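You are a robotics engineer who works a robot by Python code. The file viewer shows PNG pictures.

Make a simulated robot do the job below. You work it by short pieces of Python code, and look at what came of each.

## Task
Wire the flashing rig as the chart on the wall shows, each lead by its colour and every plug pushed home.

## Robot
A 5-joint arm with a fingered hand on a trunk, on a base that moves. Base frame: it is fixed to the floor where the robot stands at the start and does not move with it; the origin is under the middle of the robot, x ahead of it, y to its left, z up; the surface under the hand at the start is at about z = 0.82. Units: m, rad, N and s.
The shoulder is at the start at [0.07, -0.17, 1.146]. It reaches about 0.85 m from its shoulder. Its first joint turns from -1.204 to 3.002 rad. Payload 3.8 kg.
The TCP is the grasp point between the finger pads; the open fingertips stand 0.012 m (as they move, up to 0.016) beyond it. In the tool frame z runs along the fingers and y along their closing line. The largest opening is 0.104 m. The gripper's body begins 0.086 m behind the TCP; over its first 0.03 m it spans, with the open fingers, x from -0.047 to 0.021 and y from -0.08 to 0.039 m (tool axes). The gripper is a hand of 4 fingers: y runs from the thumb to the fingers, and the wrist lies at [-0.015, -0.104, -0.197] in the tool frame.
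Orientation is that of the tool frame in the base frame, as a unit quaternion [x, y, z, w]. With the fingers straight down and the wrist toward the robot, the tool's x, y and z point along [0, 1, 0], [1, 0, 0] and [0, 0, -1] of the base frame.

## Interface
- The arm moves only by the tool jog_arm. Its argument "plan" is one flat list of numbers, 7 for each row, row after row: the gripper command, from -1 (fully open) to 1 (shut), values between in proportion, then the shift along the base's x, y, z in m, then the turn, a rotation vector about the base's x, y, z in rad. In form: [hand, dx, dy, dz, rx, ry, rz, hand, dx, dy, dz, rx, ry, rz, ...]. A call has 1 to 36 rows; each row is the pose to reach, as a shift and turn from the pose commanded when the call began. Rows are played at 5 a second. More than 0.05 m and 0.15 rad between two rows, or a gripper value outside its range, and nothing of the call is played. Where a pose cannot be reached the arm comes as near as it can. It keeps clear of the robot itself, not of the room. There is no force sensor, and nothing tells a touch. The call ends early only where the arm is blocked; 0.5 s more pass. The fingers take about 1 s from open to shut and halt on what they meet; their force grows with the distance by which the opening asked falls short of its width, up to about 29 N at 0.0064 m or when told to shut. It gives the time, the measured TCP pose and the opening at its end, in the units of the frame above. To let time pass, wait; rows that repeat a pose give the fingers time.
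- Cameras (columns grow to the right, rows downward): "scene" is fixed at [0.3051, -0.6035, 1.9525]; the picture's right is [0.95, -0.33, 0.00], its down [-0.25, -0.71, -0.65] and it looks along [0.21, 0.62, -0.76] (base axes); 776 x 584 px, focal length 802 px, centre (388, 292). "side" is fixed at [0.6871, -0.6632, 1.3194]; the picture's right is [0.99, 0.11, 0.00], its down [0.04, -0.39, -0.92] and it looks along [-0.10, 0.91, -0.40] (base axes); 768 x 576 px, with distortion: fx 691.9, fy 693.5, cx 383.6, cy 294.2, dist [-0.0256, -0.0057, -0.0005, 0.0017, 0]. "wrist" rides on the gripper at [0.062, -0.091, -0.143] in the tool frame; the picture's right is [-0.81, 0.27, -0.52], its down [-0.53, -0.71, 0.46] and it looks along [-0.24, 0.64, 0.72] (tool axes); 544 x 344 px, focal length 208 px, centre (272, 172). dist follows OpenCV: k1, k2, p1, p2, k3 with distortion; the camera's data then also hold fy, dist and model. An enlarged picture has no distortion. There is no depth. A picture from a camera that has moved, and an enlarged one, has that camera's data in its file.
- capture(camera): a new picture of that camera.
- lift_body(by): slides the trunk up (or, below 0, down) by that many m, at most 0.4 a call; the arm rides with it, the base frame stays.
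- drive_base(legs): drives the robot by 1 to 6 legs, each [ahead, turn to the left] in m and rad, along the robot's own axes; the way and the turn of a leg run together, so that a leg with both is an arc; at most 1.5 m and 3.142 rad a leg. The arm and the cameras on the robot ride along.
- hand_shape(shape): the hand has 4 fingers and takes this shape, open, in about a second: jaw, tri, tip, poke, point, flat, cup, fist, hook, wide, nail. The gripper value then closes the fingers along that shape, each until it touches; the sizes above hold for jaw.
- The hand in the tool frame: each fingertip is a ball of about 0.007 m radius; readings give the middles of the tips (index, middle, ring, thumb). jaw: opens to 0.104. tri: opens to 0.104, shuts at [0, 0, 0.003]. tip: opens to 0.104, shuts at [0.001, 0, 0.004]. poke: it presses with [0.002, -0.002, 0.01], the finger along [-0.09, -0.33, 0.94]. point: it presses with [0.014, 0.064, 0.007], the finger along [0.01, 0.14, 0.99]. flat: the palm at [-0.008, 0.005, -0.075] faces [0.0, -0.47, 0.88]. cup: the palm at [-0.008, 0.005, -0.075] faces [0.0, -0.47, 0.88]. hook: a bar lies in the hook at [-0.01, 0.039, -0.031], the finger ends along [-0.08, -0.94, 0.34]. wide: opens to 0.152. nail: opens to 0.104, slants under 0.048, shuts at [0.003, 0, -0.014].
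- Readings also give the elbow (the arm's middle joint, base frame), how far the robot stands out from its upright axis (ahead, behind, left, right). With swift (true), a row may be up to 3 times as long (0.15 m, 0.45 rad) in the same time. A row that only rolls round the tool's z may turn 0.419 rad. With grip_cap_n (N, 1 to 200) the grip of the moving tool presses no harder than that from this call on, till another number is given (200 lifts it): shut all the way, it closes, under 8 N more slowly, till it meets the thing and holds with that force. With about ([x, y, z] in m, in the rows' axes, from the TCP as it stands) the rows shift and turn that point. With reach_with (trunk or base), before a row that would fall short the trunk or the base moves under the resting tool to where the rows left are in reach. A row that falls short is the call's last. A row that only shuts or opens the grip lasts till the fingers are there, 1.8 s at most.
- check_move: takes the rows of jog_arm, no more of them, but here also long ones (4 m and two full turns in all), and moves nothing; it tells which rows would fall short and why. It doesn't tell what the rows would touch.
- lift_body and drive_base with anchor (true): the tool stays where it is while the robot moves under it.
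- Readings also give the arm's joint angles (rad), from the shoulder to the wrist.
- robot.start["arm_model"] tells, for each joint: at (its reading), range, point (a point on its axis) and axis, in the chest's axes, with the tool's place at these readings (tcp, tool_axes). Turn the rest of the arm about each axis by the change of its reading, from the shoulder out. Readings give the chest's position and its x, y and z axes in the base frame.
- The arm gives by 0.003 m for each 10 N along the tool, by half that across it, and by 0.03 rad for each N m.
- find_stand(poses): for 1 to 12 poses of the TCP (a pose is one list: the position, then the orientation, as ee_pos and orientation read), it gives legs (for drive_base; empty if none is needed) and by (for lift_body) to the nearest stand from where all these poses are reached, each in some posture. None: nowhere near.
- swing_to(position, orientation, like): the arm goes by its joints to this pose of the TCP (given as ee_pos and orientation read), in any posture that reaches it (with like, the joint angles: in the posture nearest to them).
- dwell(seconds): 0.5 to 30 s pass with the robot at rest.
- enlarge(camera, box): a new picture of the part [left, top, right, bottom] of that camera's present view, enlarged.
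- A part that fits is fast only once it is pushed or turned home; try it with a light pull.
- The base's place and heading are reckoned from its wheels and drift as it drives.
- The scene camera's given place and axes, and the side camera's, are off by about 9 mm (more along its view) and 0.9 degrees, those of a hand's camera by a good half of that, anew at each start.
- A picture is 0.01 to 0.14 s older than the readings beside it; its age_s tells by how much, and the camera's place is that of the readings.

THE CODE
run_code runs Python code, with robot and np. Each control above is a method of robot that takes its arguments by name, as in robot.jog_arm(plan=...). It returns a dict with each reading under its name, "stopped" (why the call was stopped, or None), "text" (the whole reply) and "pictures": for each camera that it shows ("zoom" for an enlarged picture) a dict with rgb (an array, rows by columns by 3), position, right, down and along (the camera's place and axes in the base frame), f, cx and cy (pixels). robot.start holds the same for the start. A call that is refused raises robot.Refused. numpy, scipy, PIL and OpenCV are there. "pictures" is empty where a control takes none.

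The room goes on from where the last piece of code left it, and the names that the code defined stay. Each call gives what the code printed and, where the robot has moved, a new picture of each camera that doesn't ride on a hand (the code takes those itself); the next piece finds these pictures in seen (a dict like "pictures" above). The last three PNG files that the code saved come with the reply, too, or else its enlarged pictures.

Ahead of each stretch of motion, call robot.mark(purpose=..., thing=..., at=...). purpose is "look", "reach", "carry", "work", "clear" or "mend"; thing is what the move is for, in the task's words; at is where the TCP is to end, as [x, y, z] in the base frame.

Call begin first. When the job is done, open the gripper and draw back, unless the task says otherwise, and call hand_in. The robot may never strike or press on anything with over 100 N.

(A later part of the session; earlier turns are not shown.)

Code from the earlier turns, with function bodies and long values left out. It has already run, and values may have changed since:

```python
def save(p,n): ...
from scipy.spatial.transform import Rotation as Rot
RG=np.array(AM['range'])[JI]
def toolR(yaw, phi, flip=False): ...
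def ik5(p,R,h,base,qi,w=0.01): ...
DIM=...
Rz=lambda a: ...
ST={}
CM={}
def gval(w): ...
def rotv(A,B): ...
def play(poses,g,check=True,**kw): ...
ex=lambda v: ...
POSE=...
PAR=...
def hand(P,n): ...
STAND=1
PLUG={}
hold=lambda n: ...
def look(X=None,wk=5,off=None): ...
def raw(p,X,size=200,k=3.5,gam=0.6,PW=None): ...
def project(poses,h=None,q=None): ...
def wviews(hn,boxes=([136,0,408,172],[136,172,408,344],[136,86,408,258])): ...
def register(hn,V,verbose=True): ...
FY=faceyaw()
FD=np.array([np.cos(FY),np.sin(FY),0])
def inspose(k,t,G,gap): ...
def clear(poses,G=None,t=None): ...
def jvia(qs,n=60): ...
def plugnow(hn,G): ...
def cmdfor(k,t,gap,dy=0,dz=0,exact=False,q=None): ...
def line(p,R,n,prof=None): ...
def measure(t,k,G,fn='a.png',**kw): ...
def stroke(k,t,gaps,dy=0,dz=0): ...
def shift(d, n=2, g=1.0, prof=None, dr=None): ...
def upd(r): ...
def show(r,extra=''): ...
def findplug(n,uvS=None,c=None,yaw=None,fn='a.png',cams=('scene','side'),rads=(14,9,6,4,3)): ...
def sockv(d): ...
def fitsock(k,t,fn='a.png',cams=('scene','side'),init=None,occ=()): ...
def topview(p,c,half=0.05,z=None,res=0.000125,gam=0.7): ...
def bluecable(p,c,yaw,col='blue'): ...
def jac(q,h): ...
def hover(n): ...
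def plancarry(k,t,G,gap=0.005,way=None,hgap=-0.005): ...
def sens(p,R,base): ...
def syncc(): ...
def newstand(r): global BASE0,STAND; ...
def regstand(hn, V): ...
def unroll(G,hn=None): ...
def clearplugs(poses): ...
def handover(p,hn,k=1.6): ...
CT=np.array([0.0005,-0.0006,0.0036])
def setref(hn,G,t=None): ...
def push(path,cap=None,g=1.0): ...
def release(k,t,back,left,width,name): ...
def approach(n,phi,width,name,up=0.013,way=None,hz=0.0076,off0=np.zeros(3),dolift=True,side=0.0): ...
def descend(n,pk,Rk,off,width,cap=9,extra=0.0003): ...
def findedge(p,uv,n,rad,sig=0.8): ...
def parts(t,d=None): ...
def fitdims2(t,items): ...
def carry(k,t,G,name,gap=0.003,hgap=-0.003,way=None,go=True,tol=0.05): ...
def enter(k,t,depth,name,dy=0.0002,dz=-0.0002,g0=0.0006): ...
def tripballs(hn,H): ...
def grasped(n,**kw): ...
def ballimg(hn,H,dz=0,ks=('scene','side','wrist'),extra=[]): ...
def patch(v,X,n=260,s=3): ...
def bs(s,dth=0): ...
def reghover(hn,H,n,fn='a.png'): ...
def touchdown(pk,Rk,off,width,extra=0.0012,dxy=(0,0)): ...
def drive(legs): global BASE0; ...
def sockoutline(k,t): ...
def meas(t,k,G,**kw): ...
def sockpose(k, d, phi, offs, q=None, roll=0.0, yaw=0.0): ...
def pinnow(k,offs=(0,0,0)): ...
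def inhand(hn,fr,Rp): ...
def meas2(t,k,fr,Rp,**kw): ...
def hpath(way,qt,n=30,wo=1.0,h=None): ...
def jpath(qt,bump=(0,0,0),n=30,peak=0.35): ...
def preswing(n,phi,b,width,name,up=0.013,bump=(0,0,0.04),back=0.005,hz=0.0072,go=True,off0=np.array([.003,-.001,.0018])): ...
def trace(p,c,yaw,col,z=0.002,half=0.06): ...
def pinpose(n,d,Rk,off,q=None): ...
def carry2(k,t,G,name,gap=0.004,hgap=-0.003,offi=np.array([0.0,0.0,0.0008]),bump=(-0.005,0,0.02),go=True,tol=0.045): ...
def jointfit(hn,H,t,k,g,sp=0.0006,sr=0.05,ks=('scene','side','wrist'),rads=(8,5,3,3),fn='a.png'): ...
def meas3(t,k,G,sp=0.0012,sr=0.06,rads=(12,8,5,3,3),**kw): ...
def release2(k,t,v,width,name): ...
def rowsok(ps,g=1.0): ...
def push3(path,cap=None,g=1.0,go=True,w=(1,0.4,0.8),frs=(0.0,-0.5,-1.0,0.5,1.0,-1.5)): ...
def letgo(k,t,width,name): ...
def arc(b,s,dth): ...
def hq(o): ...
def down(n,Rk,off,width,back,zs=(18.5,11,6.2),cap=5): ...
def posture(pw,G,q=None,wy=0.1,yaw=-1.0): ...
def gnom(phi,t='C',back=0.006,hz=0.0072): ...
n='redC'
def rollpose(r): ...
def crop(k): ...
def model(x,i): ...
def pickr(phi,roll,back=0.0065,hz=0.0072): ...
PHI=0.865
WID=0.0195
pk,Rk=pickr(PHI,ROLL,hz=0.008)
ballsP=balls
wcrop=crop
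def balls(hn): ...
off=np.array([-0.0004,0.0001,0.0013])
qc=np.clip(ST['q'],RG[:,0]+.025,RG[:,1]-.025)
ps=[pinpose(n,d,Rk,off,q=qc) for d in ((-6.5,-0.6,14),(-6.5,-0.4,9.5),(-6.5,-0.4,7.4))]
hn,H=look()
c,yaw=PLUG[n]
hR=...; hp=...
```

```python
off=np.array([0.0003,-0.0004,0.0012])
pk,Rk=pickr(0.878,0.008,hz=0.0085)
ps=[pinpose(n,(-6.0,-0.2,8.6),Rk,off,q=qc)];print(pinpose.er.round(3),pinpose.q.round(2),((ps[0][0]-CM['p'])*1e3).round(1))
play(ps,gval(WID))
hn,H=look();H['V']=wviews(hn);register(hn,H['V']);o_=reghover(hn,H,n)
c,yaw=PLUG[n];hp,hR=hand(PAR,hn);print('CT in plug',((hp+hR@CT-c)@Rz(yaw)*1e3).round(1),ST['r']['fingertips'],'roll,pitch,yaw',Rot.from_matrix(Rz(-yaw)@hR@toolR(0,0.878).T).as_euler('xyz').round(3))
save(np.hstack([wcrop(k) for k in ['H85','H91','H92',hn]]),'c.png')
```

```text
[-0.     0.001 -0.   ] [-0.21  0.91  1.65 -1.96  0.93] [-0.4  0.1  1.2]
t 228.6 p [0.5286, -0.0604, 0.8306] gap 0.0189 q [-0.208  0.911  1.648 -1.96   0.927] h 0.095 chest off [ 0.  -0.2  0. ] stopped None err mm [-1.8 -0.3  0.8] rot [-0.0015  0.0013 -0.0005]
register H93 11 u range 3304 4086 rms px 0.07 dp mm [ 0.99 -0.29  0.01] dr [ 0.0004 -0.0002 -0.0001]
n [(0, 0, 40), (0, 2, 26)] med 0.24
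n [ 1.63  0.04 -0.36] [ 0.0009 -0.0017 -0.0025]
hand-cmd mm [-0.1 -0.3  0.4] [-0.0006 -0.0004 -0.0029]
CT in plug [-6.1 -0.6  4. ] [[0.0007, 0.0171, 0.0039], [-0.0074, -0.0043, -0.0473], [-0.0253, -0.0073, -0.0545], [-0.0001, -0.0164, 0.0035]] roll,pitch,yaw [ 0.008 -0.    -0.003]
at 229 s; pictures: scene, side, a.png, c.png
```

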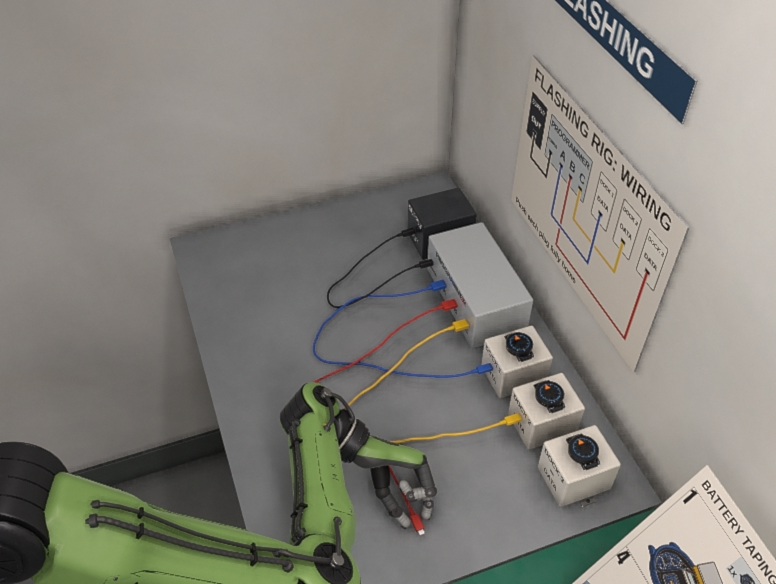

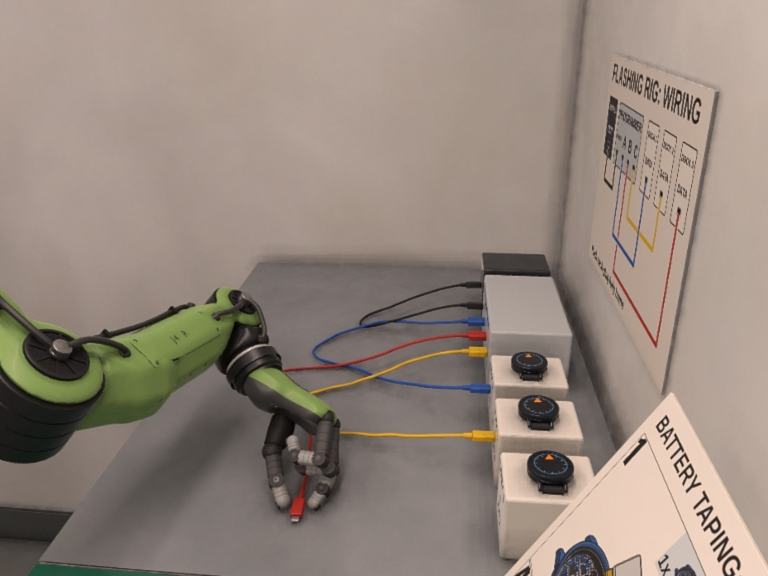

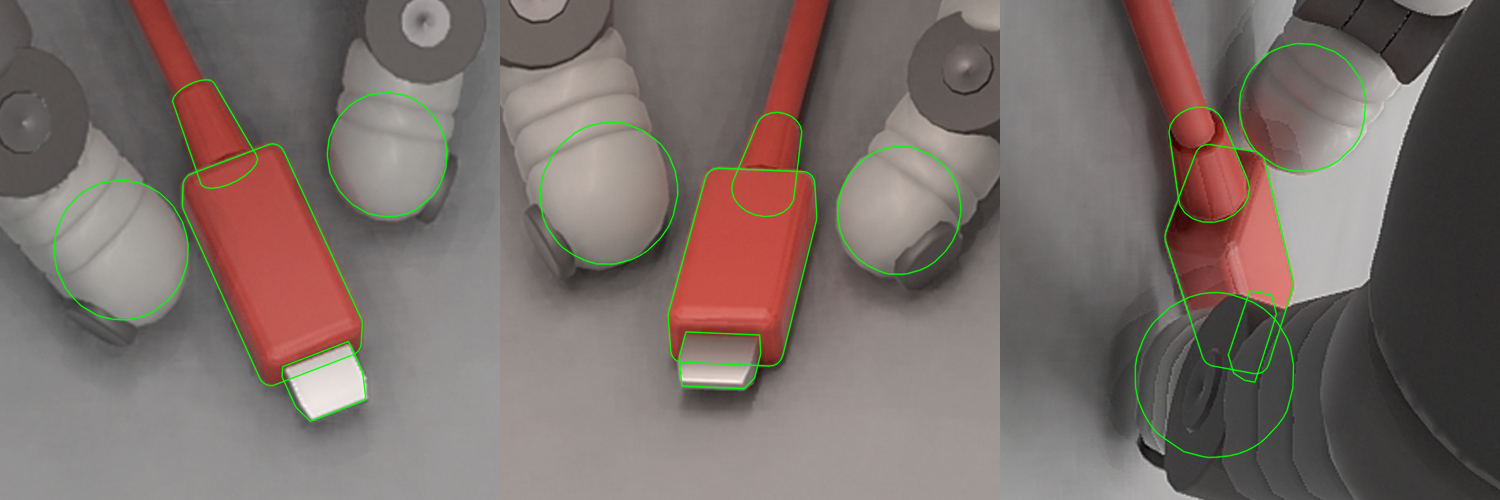

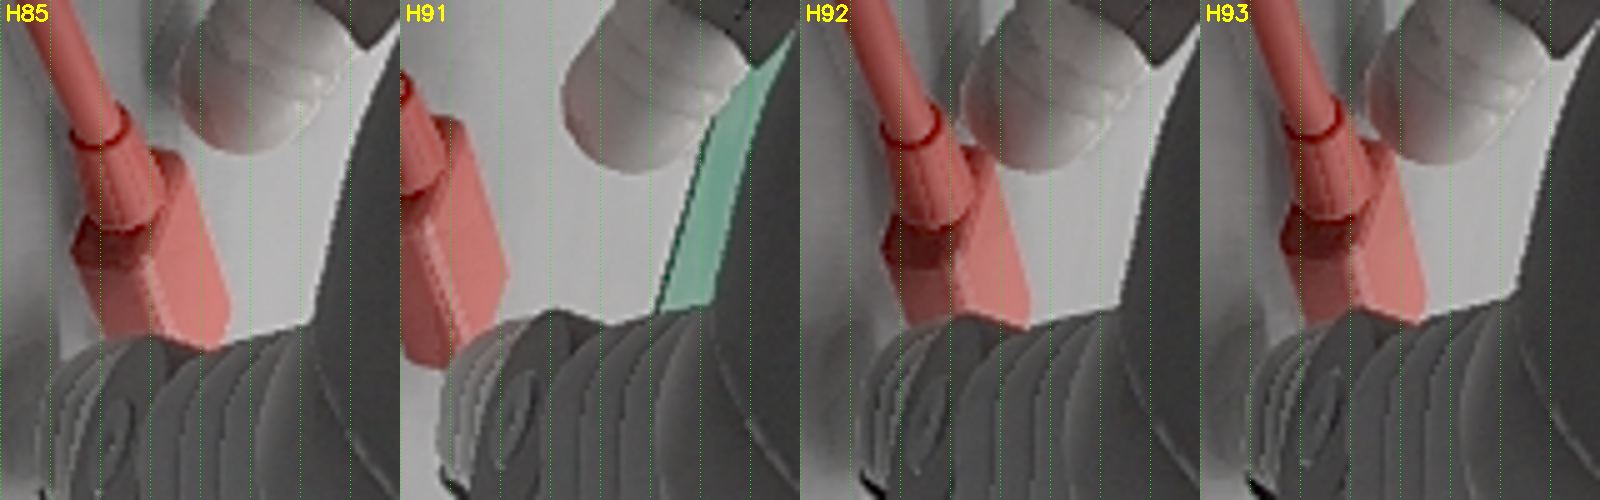

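```python
play(hold(2),[1,1],grip_cap_n=5)
hn,H,G=grasped(n);print(ST['r']['fingertips'],ballsP(hn,G))
save(np.hstack([wcrop(k) for k in ['H62','H86','H93',hn]]),'c.png')
```

```text
t 229.5 p [0.5311, -0.0601, 0.8303] gap 0.0092 q [-0.208  0.913  1.646 -1.958  0.927] h 0.0951 chest off [-0.  -0.3  0.1] stopped None err mm [ 0.7 -0.   0.5] rot [-0.0015  0.0013 -0.0005]
register H94 11 u range 3304 4086 rms px 0.05 dp mm [-0.49 -0.49  0.26] dr [ 0.0006 -0.0013 -0.0015]
n [(0, 0, 45), (0, 2, 27), (1, 0, 53), (1, 2, 25), (2, 0, 17), (2, 2, 22)] med 0.34
delta mm [0.03 0.77 0.22] rad [ 0.009  0.005 -0.02 ] sd [0.09 0.03 0.07] [0.015 0.004 0.002]
plug world rpy [ 0.009  0.005 -1.535] front [ 0.5363 -0.0978  0.8237] pinch in plug [-18.6  -1.8   4.1]
plug height 3.965241324583091
[[-0.0001, 0.013, 0.0039], [-0.008, -0.0046, -0.0483], [-0.0251, -0.0074, -0.0562], [0.0002, -0.0104, 0.0025]] [[-18.2, 11.8, 4.3], [-19.1, -11.6, 5.0]]
at 229 s; pictures: scene, side, a.png, b.png, c.png
```

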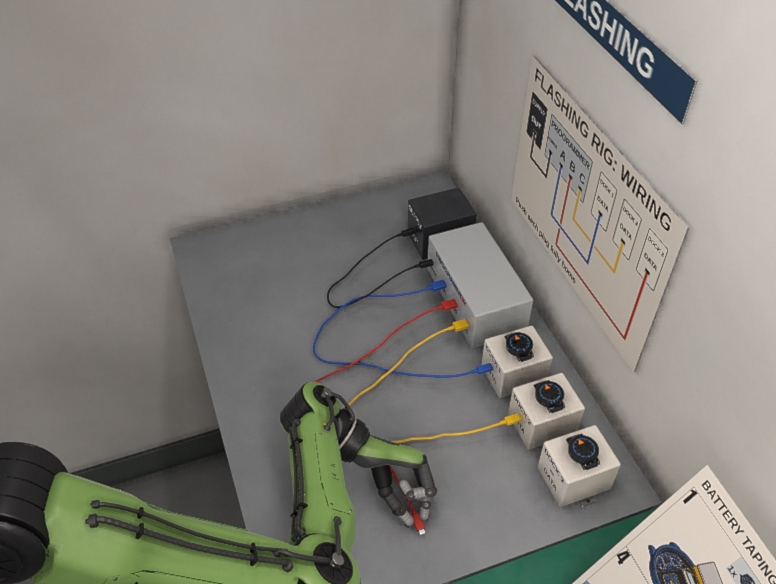

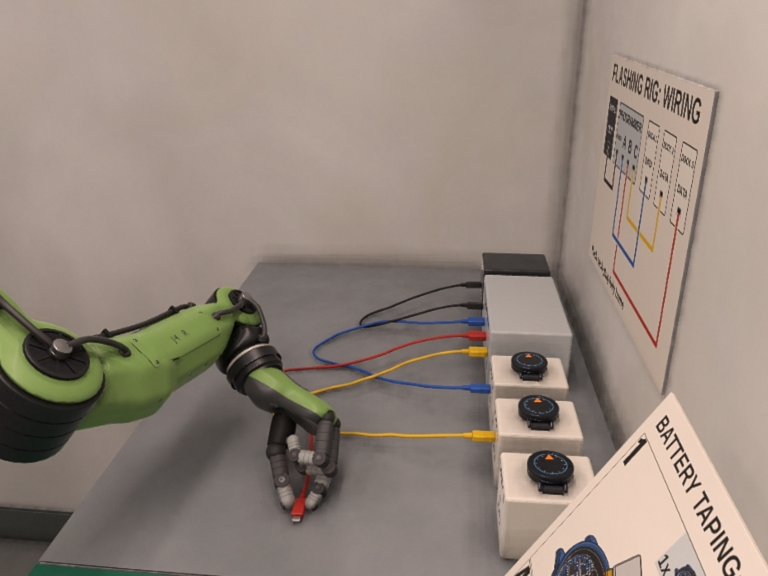

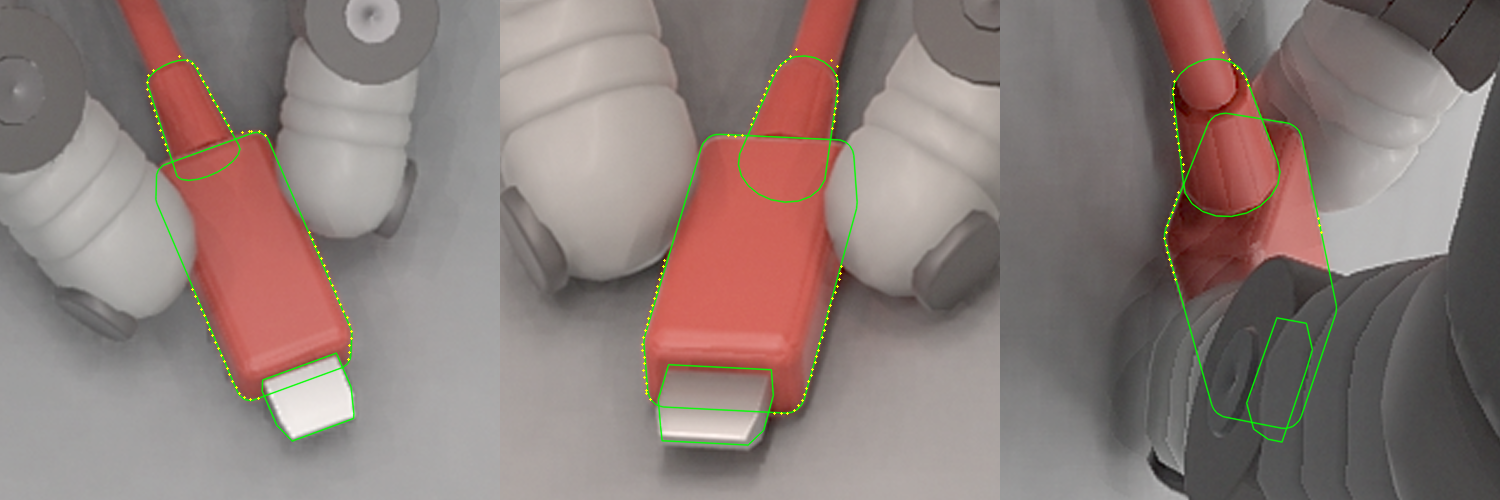

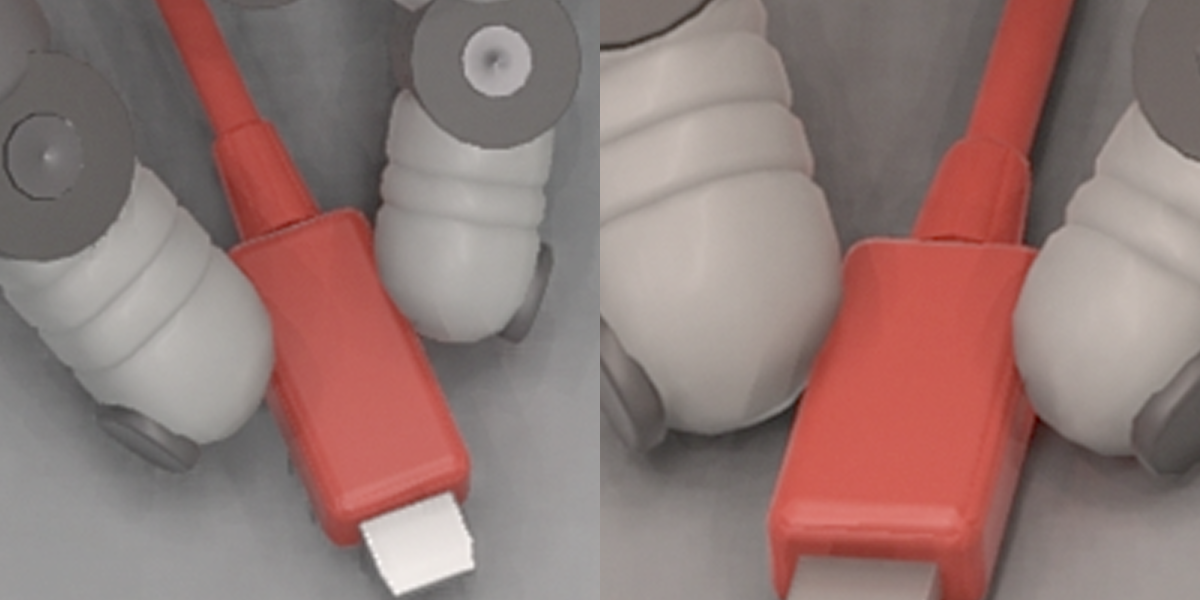

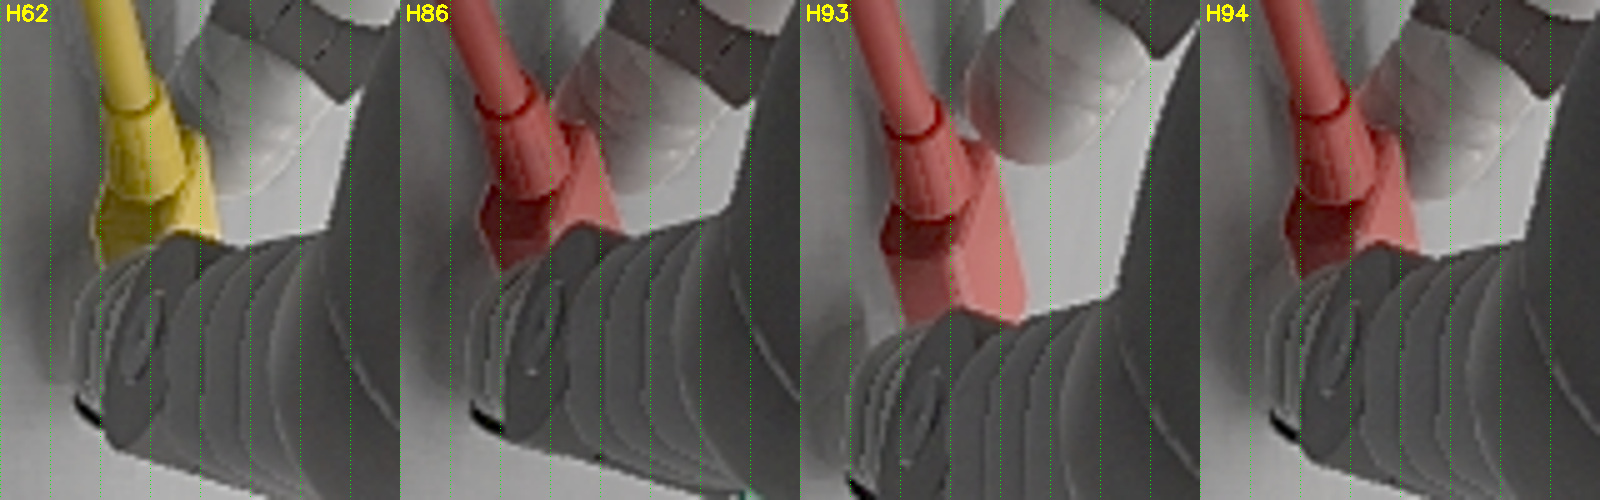

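```python
robot.mark(purpose='carry',thing='narrow red plug',at=inspose('D3','C',G,0.005)[0].tolist())
Rk2=Rz(PLUG[n][1]-PAR['st%d'%STAND][2]);Rk2=Rk2@ex([0.014,0.004,0])@Rk2.T@Rk
ps=[pinpose(n,(-6.0,-0.2,z),Rk2,off,q=qc) for z in (11,15.5,21)];print(pinpose.er.round(3),pinpose.q.round(3))
play(ps,1.0)
hn,H=look();H['V']=wviews(hn);register(hn,H['V'])
G=jointfit(hn,H,'C','D3',G,sp=.0012,sr=.08,rads=(12,8,5,3,3))
print('plug z',(plugnow(hn,G)[0][2]-PAR['z0'][0])*1e3,ballsP(hn,G),ST['r']['fingertips'],Rot.from_matrix(toolR(0,0.878)@G[1]).as_euler('xyz').round(3))
save(np.hstack([wcrop(k) for k in ['H63','H88','H94',hn]]),'c.png')
```

```text
[ 0.005 -0.015  0.008] [-0.225  0.933  1.684 -1.987  0.935]
t 230.5 p [0.5292, -0.0589, 0.8435] gap 0.008 q [-0.218  0.932  1.686 -1.991  0.929] h 0.0951 chest off [ 0.1 -0.3  0. ] stopped None err mm [-1.1  1.1  1.3] rot [-0.0008  0.0036  0.0011]
register H95 13 u range 3304 4166 rms px 0.07 dp mm [ 0.19 -0.86 -0.36] dr [ 0.0002  0.0004 -0.0013]
n [(0, 0, 43), (0, 2, 28), (1, 0, 54), (1, 2, 24), (2, 0, 23), (2, 2, 21)] med 0.26
in-hand change [ 0.13 -0.54  0.08] [-0.019 -0.013  0.024] n [ 0.35 -0.51 -0.67] [ 0.0002 -0.001  -0.0032] pinch [-18.7  -1.3   4. ]
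>> tip along -209.91 left -5.11 up -28.00 | front along -210.19 left 1.38 up -28.12 | rpy [ 0.006 -0.019 -1.528]
hand-cmd mm [-0.7  0.6  0.6]
plug z 16.78350258787131 [[-18.8, 11.4, 3.6], [-18.3, -12.4, 5.2]] [[0.0011, 0.0121, 0.0039], [-0.0073, -0.0031, -0.0542], [-0.0248, -0.0068, -0.0625], [-0.0009, -0.0117, 0.003]] [-0.019 -0.008  0.006]
at 231 s; pictures: scene, side, a.png, c.png
```

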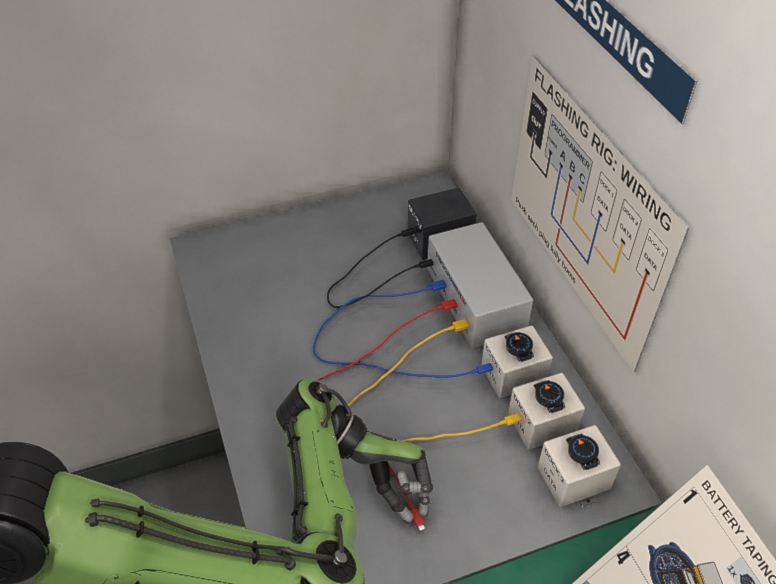

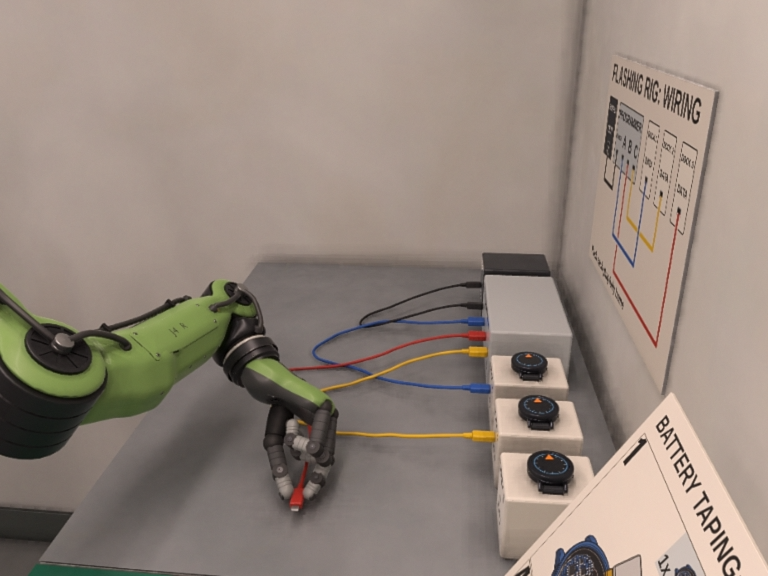

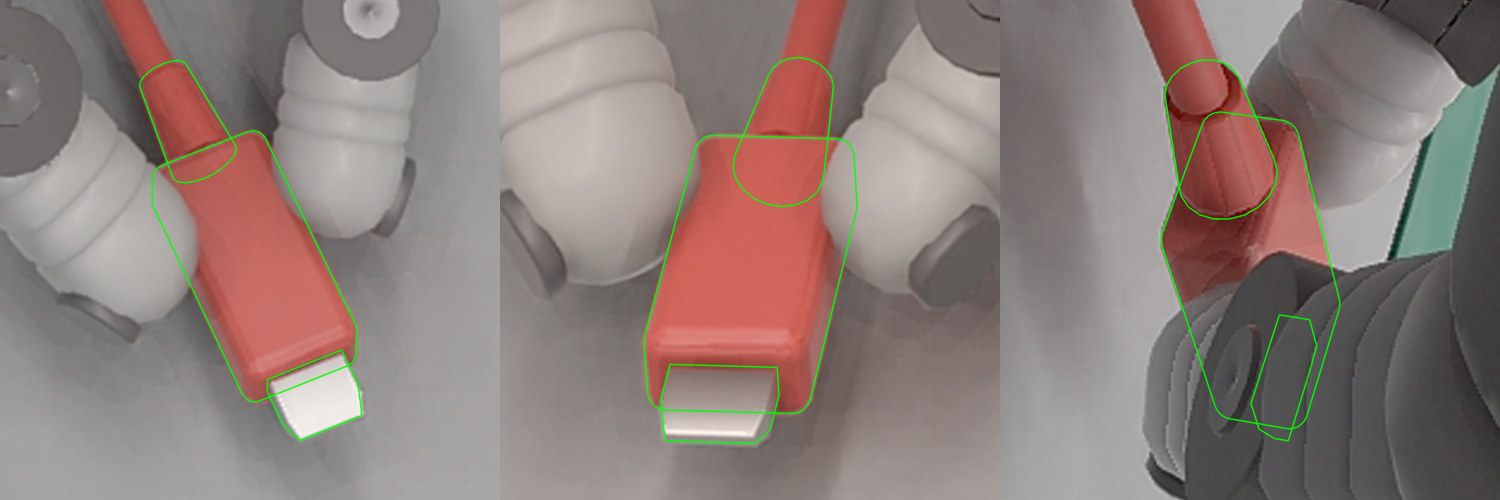

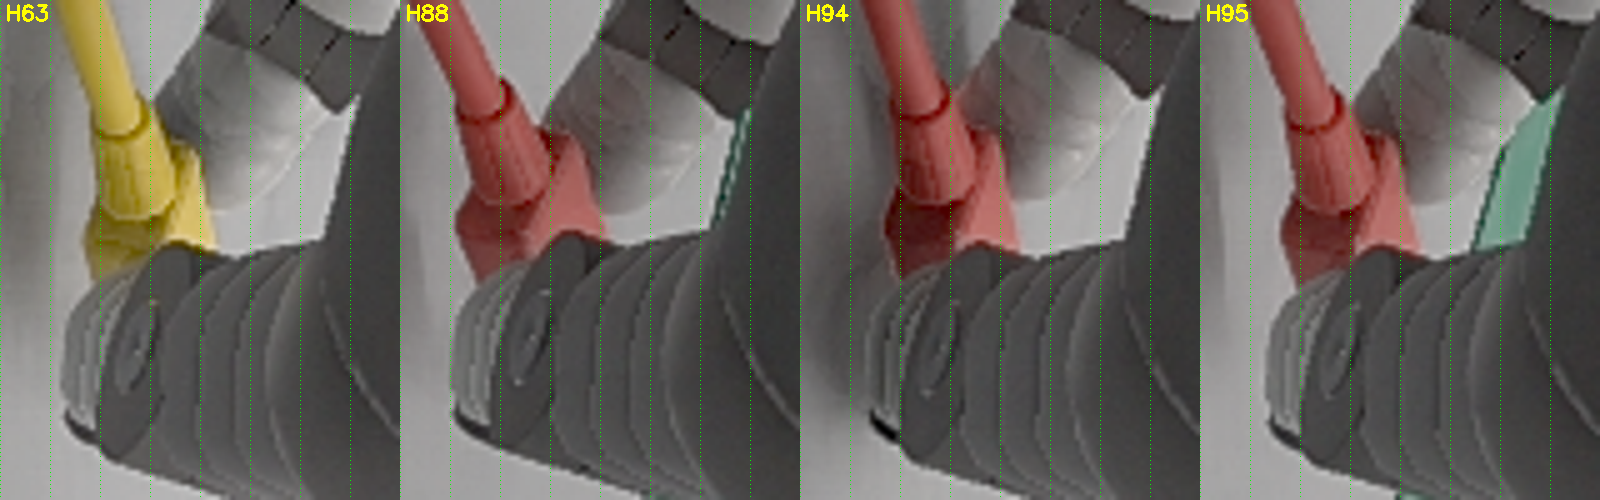

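```python
Gl=G
poses=carry2('D3','C',G,'narrow red plug',bump=(-0.03,0.01,0.05),gap=0.007,hgap=-0.003,offi=np.array([0,0.0003,0.0008]))
print(rowsok(poses),ST['h'])
```

```text
([-0.23, 0.94, 0.45, 0.54, 0.06], 0.239) dh 0.14383217858087685 (np.float64(0.24), array([-1.51, -0.02]), array([-0.026, -0.191, -0.213]), 'rad/10mm 0.053')
t 232.7 p [0.5306, -0.0586, 0.9858] gap 0.008 q [-0.218  0.935  1.688 -1.997  0.925] h 0.2363 chest off [ 1.1 -0.4  0. ] stopped None err mm [ 0.3  1.4 -0.2] rot [-0.0027  0.0029  0.003 ]
17 er [-0.0032  0.0424  0.0405] step 0.13444852009574482 ((np.float64(0.0073), 16, 21, 4), (np.float64(0.04), 16, 21)) (0.0458, 13, 2, 'D2')
[[ 0.545 -0.093  0.978 -0.012 -0.028 -1.42 ]
 [ 0.557 -0.088  0.974 -0.042 -0.037 -1.345]
 [ 0.574 -0.081  0.97  -0.081 -0.05  -1.231]
 [ 0.591 -0.075  0.965 -0.114 -0.064 -1.114]
 [ 0.605 -0.07   0.96  -0.142 -0.077 -0.996]
 [ 0.619 -0.066  0.955 -0.167 -0.089 -0.877]
 [ 0.631 -0.063  0.95  -0.193 -0.099 -0.757]
 [ 0.643 -0.06   0.944 -0.22  -0.104 -0.638]
 [ 0.654 -0.058  0.938 -0.249 -0.104 -0.518]
 [ 0.665 -0.057  0.931 -0.277 -0.093 -0.399]
 [ 0.675 -0.056  0.923 -0.301 -0.069 -0.282]
 [ 0.686 -0.056  0.914 -0.309 -0.027 -0.17 ]
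 [ 0.697 -0.058  0.903 -0.277  0.037 -0.075]
 [ 0.71  -0.063  0.888 -0.18   0.095 -0.031]
 [ 0.725 -0.075  0.87  -0.066  0.103  0.012]
 [ 0.731 -0.087  0.863 -0.014  0.065  0.061]
 [ 0.732 -0.093  0.863 -0.     0.042  0.092]]
(True, 'every row is in reach\nfingertips at the last pose, as now bent (base frame): [[0.709, -0.061, 0.868], [0.673, ') 0.23629999999999995
at 233 s; pictures: scene, side
```

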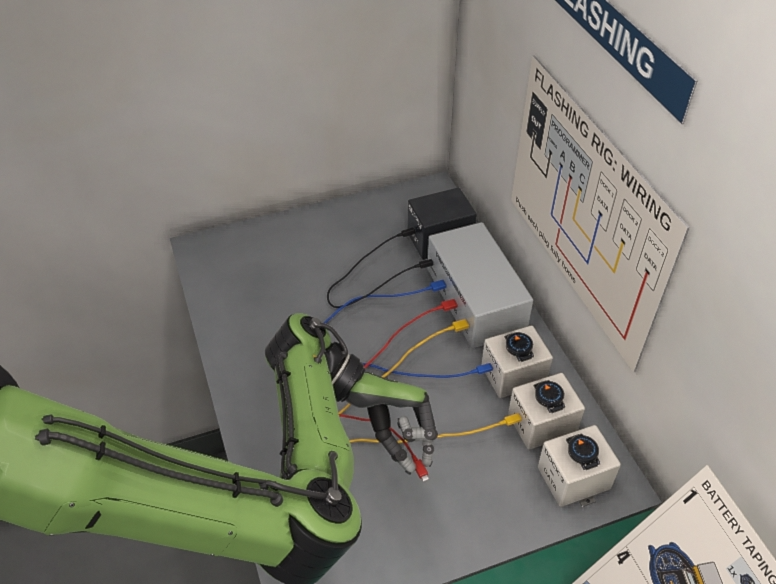

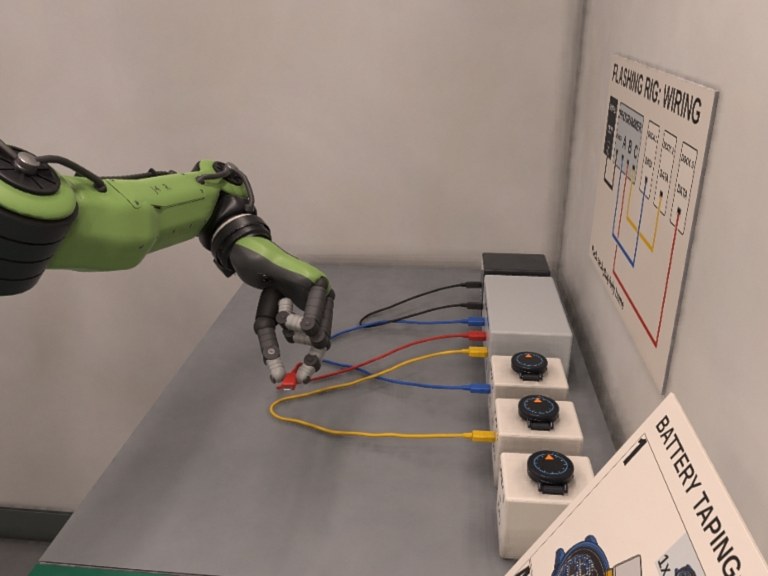

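```python
hn,H=look();H['V']=wviews(hn);register(hn,H['V'])
G=jointfit(hn,H,'C','D3',G,sp=.0012,sr=.08,rads=(12,8,5,3,3))
print(ballsP(hn,G),Rot.from_matrix(toolR(0,0.878)@G[1]).as_euler('xyz').round(3))
poses=carry2('D3','C',Gl,'narrow red plug',bump=(-0.04,-0.02,0.045),gap=0.007,hgap=-0.003,offi=np.array([0,0.0003,0.0008]),tol=1)
print(rowsok(poses))
save(np.hstack([wcrop(k) for k in ['H95',hn]]),'c.png')
```

```text
register H96 19 u range 3244 4246 rms px 0.04 dp mm [-0.41 -0.87  0.4 ] dr [-0.0004 -0.0012 -0.0027]
n [(0, 0, 48), (0, 2, 26), (1, 0, 43), (1, 2, 12), (2, 0, 21), (2, 2, 24)] med 0.25
in-hand change [ 0.72  0.17 -0.09] [-0.    -0.071  0.001] n [-0.54 -0.65  0.33] [-0.0006 -0.0016 -0.0035] pinch [-19.2  -1.5   4.2]
>> tip along -209.14 left -5.65 up 116.99 | front along -209.43 left 0.81 up 116.38 | rpy [ 0.006 -0.093 -1.526]
hand-cmd mm [-0.2  0.8  0.1]
[[-19.3, 11.2, 3.8], [-18.7, -12.6, 5.5]] [-0.019 -0.079  0.008]
([-0.23, 0.94, 0.45, 0.54, 0.06], 0.239) dh 0.0026321785808768594 (np.float64(0.24), array([-1.51, -0.02]), array([-0.026, -0.191, -0.213]), 'rad/10mm 0.053')
19 er [-0.0032  0.0424  0.0405] step 0.15448752981071034 ((np.float64(0.0073), 18, 21, 4), (np.float64(0.0397), 17, 21)) (0.0597, 16, 4, 'D2')
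[[ 0.543 -0.097  0.977 -0.015 -0.04  -1.425]
 [ 0.552 -0.098  0.974 -0.051 -0.063 -1.358]
 [ 0.566 -0.098  0.969 -0.102 -0.095 -1.252]
 [ 0.579 -0.098  0.964 -0.149 -0.121 -1.142]
 [ 0.592 -0.098  0.958 -0.192 -0.142 -1.029]
 [ 0.604 -0.098  0.953 -0.229 -0.158 -0.912]
 [ 0.615 -0.097  0.948 -0.265 -0.168 -0.795]
 [ 0.626 -0.096  0.943 -0.301 -0.172 -0.676]
 [ 0.636 -0.095  0.937 -0.337 -0.169 -0.558]
 [ 0.646 -0.093  0.931 -0.373 -0.157 -0.441]
 [ 0.656 -0.092  0.924 -0.407 -0.136 -0.325]
 [ 0.666 -0.09   0.917 -0.433 -0.1   -0.212]
 [ 0.676 -0.088  0.908 -0.438 -0.046 -0.108]
 [ 0.686 -0.087  0.899 -0.405  0.027 -0.025]
 [ 0.697 -0.086  0.889 -0.309  0.089  0.   ]
 [ 0.708 -0.086  0.878 -0.195  0.119  0.012]
 [ 0.723 -0.087  0.867 -0.079  0.107  0.033]
 [ 0.73  -0.09   0.863 -0.019  0.067  0.067]
 [ 0.732 -0.093  0.863 -0.     0.042  0.092]]
(True, 'every row is in reach\nfingertips at the last pose, as now bent (base frame): [[0.709, -0.061, 0.868], [0.673, ')
at 233 s; pictures: scene, side, a.png, c.png
```

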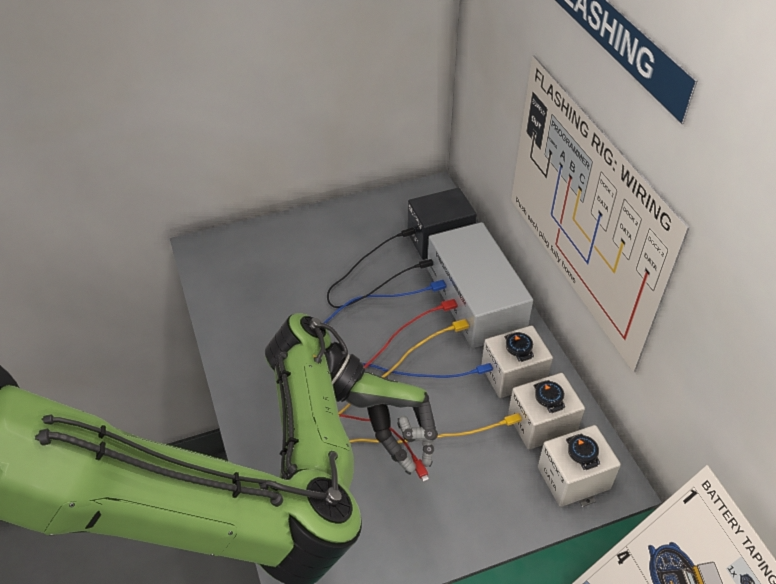

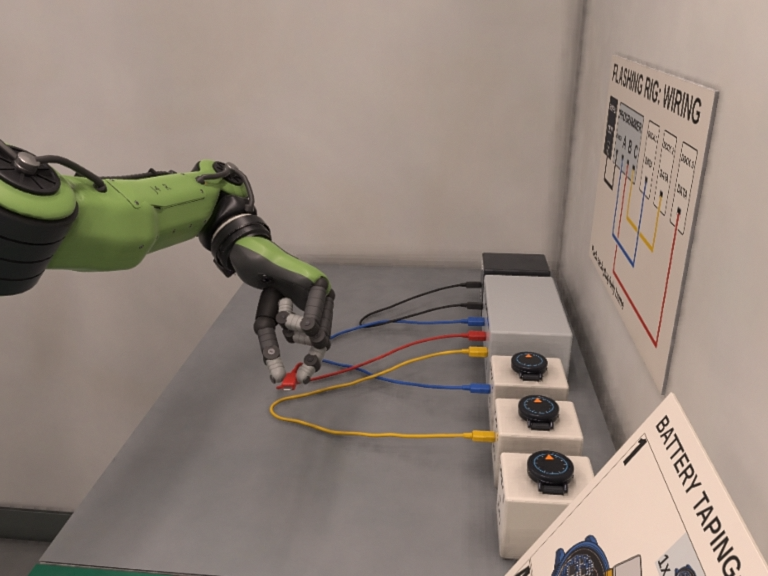

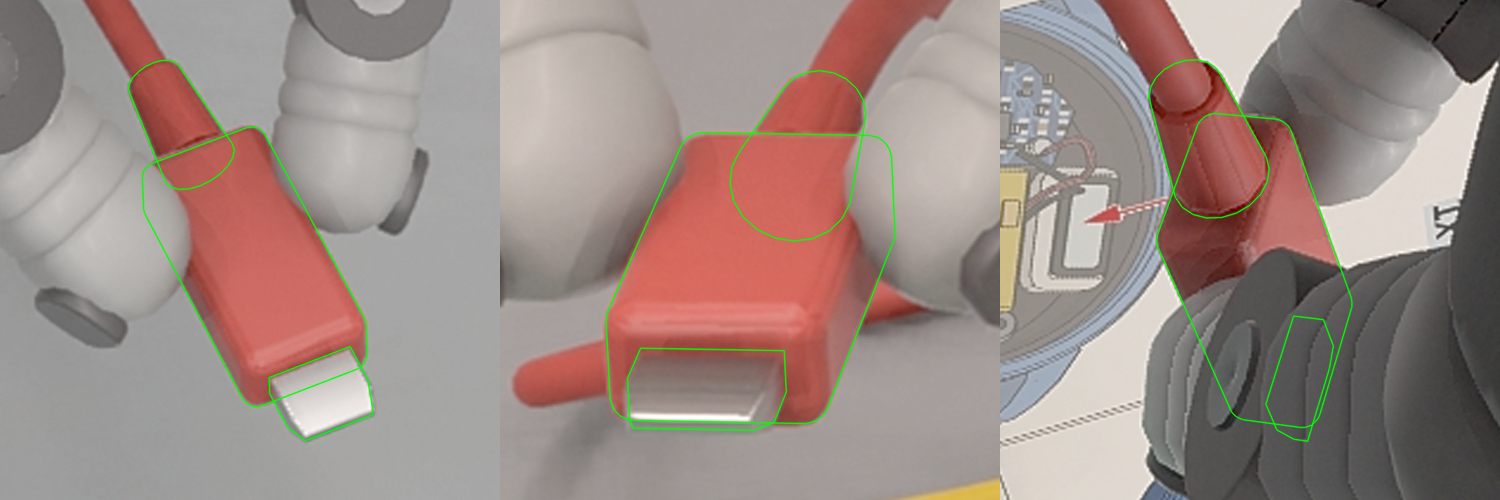

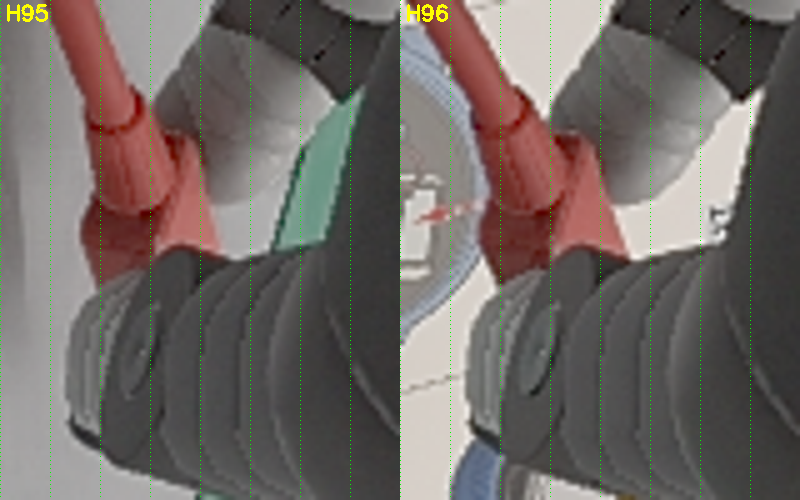

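```python
poses=carry2('D3','C',G,'narrow red plug',bump=(-0.03,-0.005,0.05),gap=0.007,hgap=-0.003,offi=np.array([0,0.0003,0.0008]),tol=1)
ok=rowsok(poses);print(ok)
assert ok[0] and clear(poses,G,'C')[0][0]>0.004
play(poses,1.0)
hn,H=look();H['V']=wviews(hn,([120,0,392,172],[120,172,392,344]))
try: register(hn,H['V'])
except Exception as e: print('register',e)
G1=jointfit(hn,H,'C','D3',G,sp=.001,sr=.07,rads=(16,12,8,5,3,3))
save(np.hstack([raw(H[c],PAR['XD3']-0.012*FD,220,3.2,PW=[sockoutline('D3','C')]) for c in('scene','side')]),'b.png')
```

```text
([-0.36, 1.01, 0.59, 0.47, 0.22], 0.223) dh -0.01310360060140367 (np.float64(0.224), array([-1.6 , -0.18]), array([ 0.043, -0.27 , -0.201]), 'rad/10mm 0.047')
17 er [-0.0012  0.0059  0.0046] step 0.13808013227062305 ((np.float64(0.0071), 16, 21, 4), (np.float64(0.0409), 16, 1)) (0.0556, 14, 4, 'D2')
[[ 0.545 -0.096  0.979 -0.013 -0.106 -1.418]
 [ 0.557 -0.094  0.976 -0.045 -0.124 -1.341]
 [ 0.575 -0.09   0.972 -0.088 -0.149 -1.222]
 [ 0.591 -0.088  0.968 -0.127 -0.171 -1.101]
 [ 0.605 -0.085  0.963 -0.163 -0.189 -0.978]
 [ 0.619 -0.083  0.958 -0.196 -0.204 -0.854]
 [ 0.632 -0.081  0.953 -0.23  -0.214 -0.728]
 [ 0.643 -0.079  0.947 -0.266 -0.217 -0.603]
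 [ 0.655 -0.078  0.941 -0.302 -0.21  -0.477]
 [ 0.666 -0.076  0.933 -0.337 -0.193 -0.353]
 [ 0.677 -0.075  0.925 -0.363 -0.158 -0.233]
 [ 0.688 -0.074  0.915 -0.367 -0.104 -0.123]
 [ 0.699 -0.075  0.902 -0.313 -0.027 -0.054]
 [ 0.71  -0.077  0.888 -0.208  0.032 -0.033]
 [ 0.724 -0.082  0.873 -0.089  0.05  -0.012]
 [ 0.731 -0.089  0.865 -0.021  0.026  0.027]
 [ 0.732 -0.093  0.864 -0.001  0.006  0.056]]
(True, 'every row is in reach\nfingertips at the last pose, as now bent (base frame): [[0.709, -0.061, 0.868], [0.674, ')
t 236.6 p [0.7085, -0.074, 0.8717] gap 0.0079 q [-0.351  0.986  0.597  0.471  0.195] h 0.2363 chest off [ 0.7 -0.7  0. ] stopped None err mm [ 1.  -0.   0.7] rot [-0.0015 -0.0022  0.0017]
register H97 11 u range 1869 4246 rms px 0.08 dp mm [ 0.43  1.09 -0.13] dr [ 0.0001  0.0001 -0.0022]
n [(0, 0, 28), (0, 2, 0), (1, 0, 52), (2, 0, 21), (2, 2, 22)] med 0.24
in-hand change [-0.51 -0.13  0.11] [-0.021  0.024 -0.023] n [ 0.51  1.13 -0.2 ] [ 0.0003 -0.0001 -0.002 ] pinch [-18.7  -1.5   4.1]
>> tip along -5.99 left 0.17 up -0.82 | front along -12.49 left 0.29 up -0.64 | rpy [-0.024  0.027 -0.019]
hand-cmd mm [1.5 1.1 0.5]
at 237 s; pictures: scene, side, a.png, b.png
```

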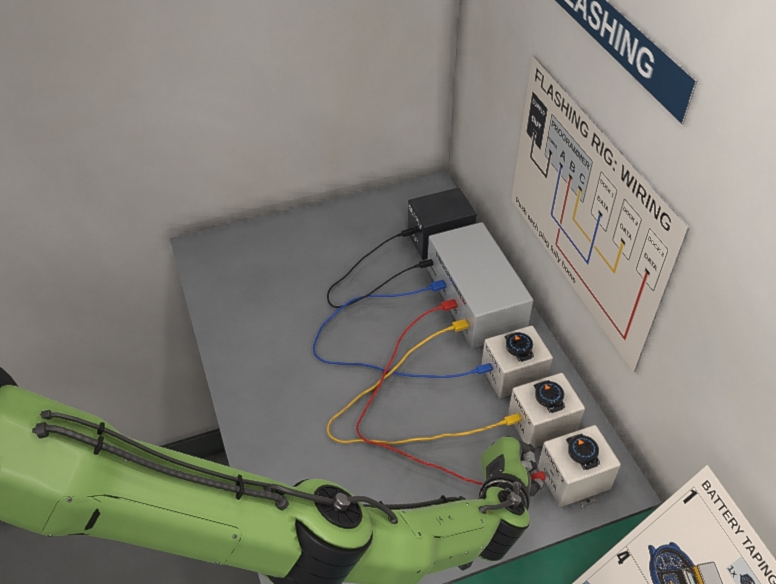

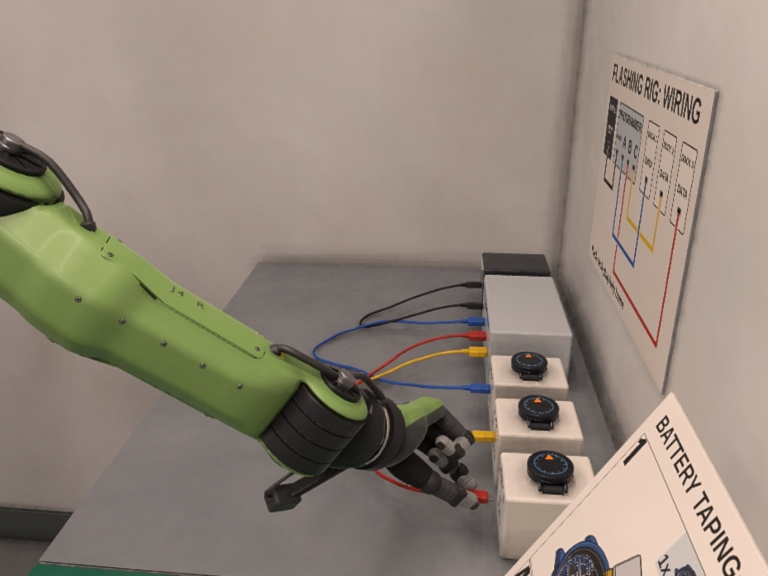

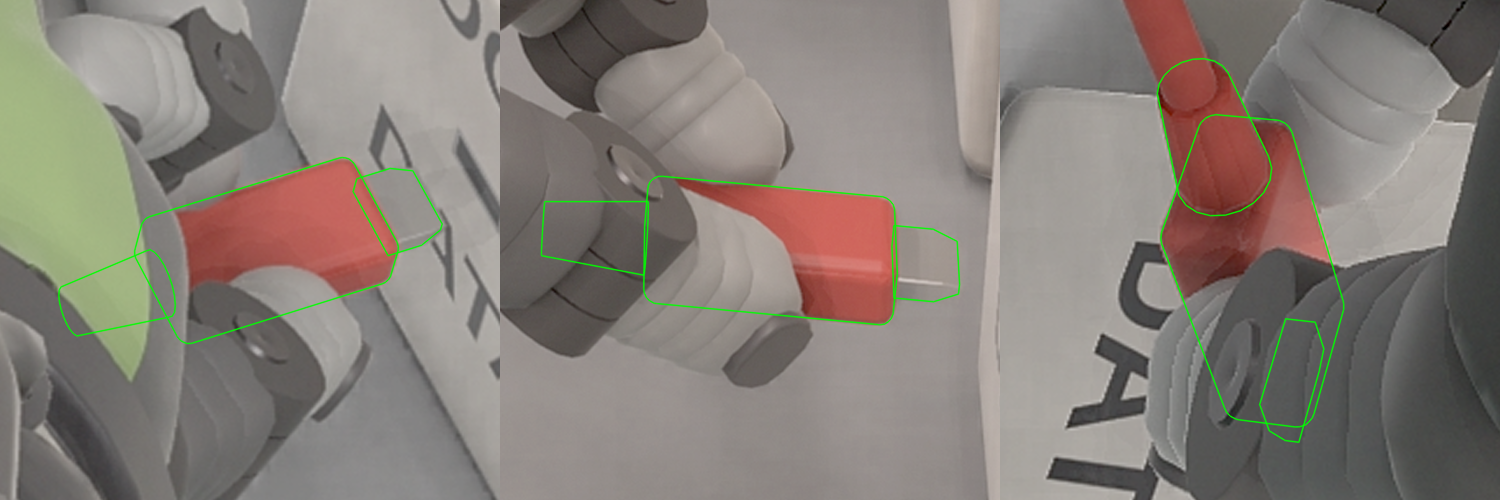

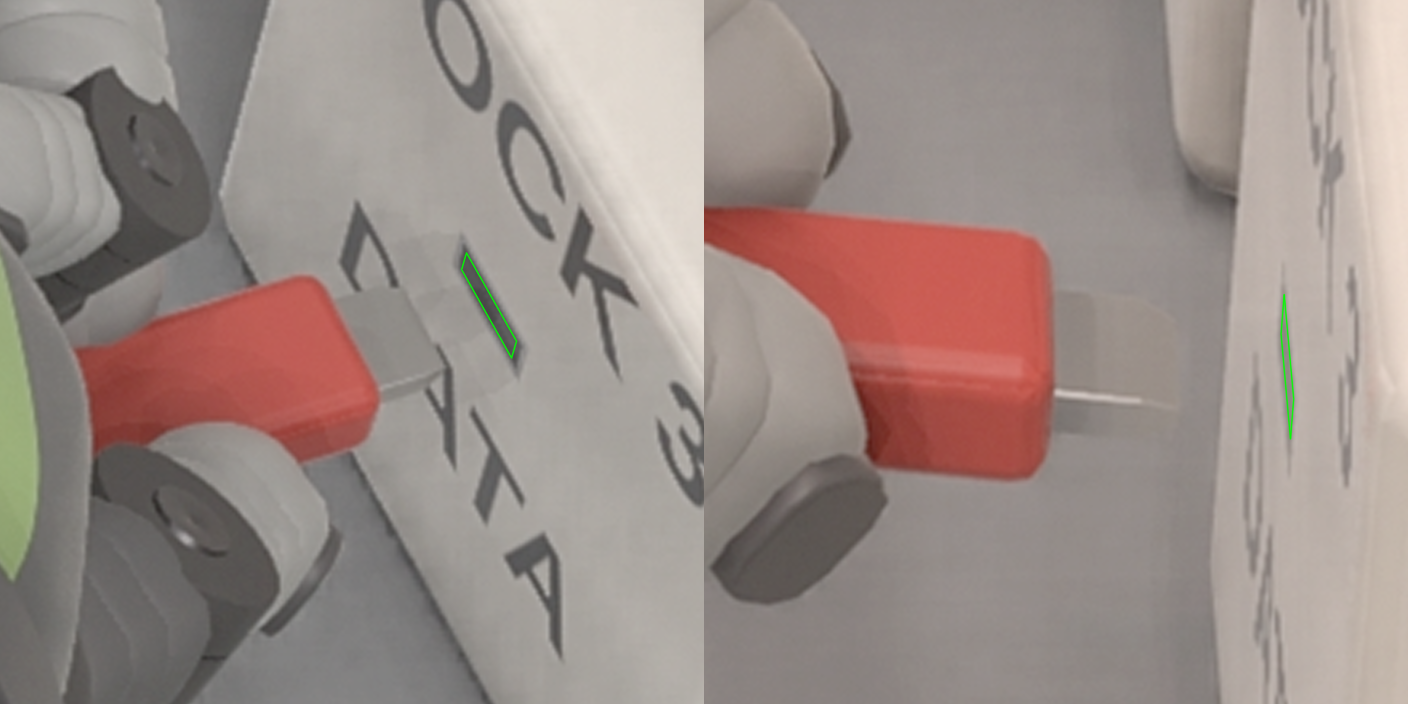

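```python
G=G1
robot.mark(purpose='work',thing='narrow red plug',at=cmdfor('D3','C',-DIM['C']['nl'],exact=True)[0].tolist())
for gp in (0.001,-0.004,-0.010,-0.014):
    p_,R_=cmdfor('D3','C',gp);print(gp,cmdfor.er.round(3),ik5(p_,R_,ST['h'],ST['base'],ST['q'])[0].round(2))
pa,Ra=cmdfor('D3','C',0.0012,0,0);print(((pa-CM['p'])*1e3).round(1),rotv(Ra,CM['R']).round(3),cmdfor.er.round(3))
ps=line(pa,Ra,2);ps=project(ps[:-1])+[ps[-1]];print(rowsok(ps))
play(ps,1.0)
hn,H,G=meas3('C','D3',G)
```

```text
0.001 [-0.    -0.01  -0.011] [-0.28  0.96  0.49  0.55  0.13]
-0.004 [-0.002 -0.026 -0.031] [-0.24  0.95  0.46  0.54  0.1 ]
-0.01 [-0.006 -0.046 -0.057] [-0.2   0.94  0.43  0.53  0.08]
-0.014 [-0.011 -0.058 -0.076] [-0.18  0.93  0.41  0.52  0.06]
[ 4.6 -0.3 -0.3] [ 0.024 -0.035  0.008] [-0.    -0.009 -0.01 ]
(True, 'every row is in reach\nfingertips at the last pose, as now bent (base frame): [[0.713, -0.061, 0.868], [0.678, ')
t 237.6 p [0.7112, -0.0733, 0.8708] gap 0.0079 q [-0.274  0.956  0.496  0.543  0.124] h 0.2385 chest off [ 1.3 -0.7  0. ] stopped None err mm [-0.9  1.   0.1] rot [-0.0013 -0.0041 -0.0013]
register H98 12 u range 1869 4246 rms px 0.08 dp mm [1.04 1.18 0.48] dr [-0.0001  0.0001 -0.0029]
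n [(0, 0, 34), (0, 2, 1), (1, 0, 56), (2, 0, 20), (2, 2, 24)] med 0.25
in-hand change [ 0.27 -0.12 -0.06] [ 0.    -0.009 -0.012] n [1.88 1.52 0.14] [ 0.0013  0.0025 -0.0001] pinch [-19.   -1.4   4.2]
>> tip along -1.36 left 1.02 up -0.22 | front along -7.86 left 1.17 up -0.34 | rpy [ 0.001 -0.017 -0.023]
hand-cmd mm [1.  2.5 0.3]
[[0.0011, 0.0121, 0.0039], [-0.0009, -0.0117, 0.003]] balls [[-27.1, 13.0, 3.3], [-26.4, -10.9, 4.5]]
at 238 s; pictures: scene, side, a.png, b.png
```

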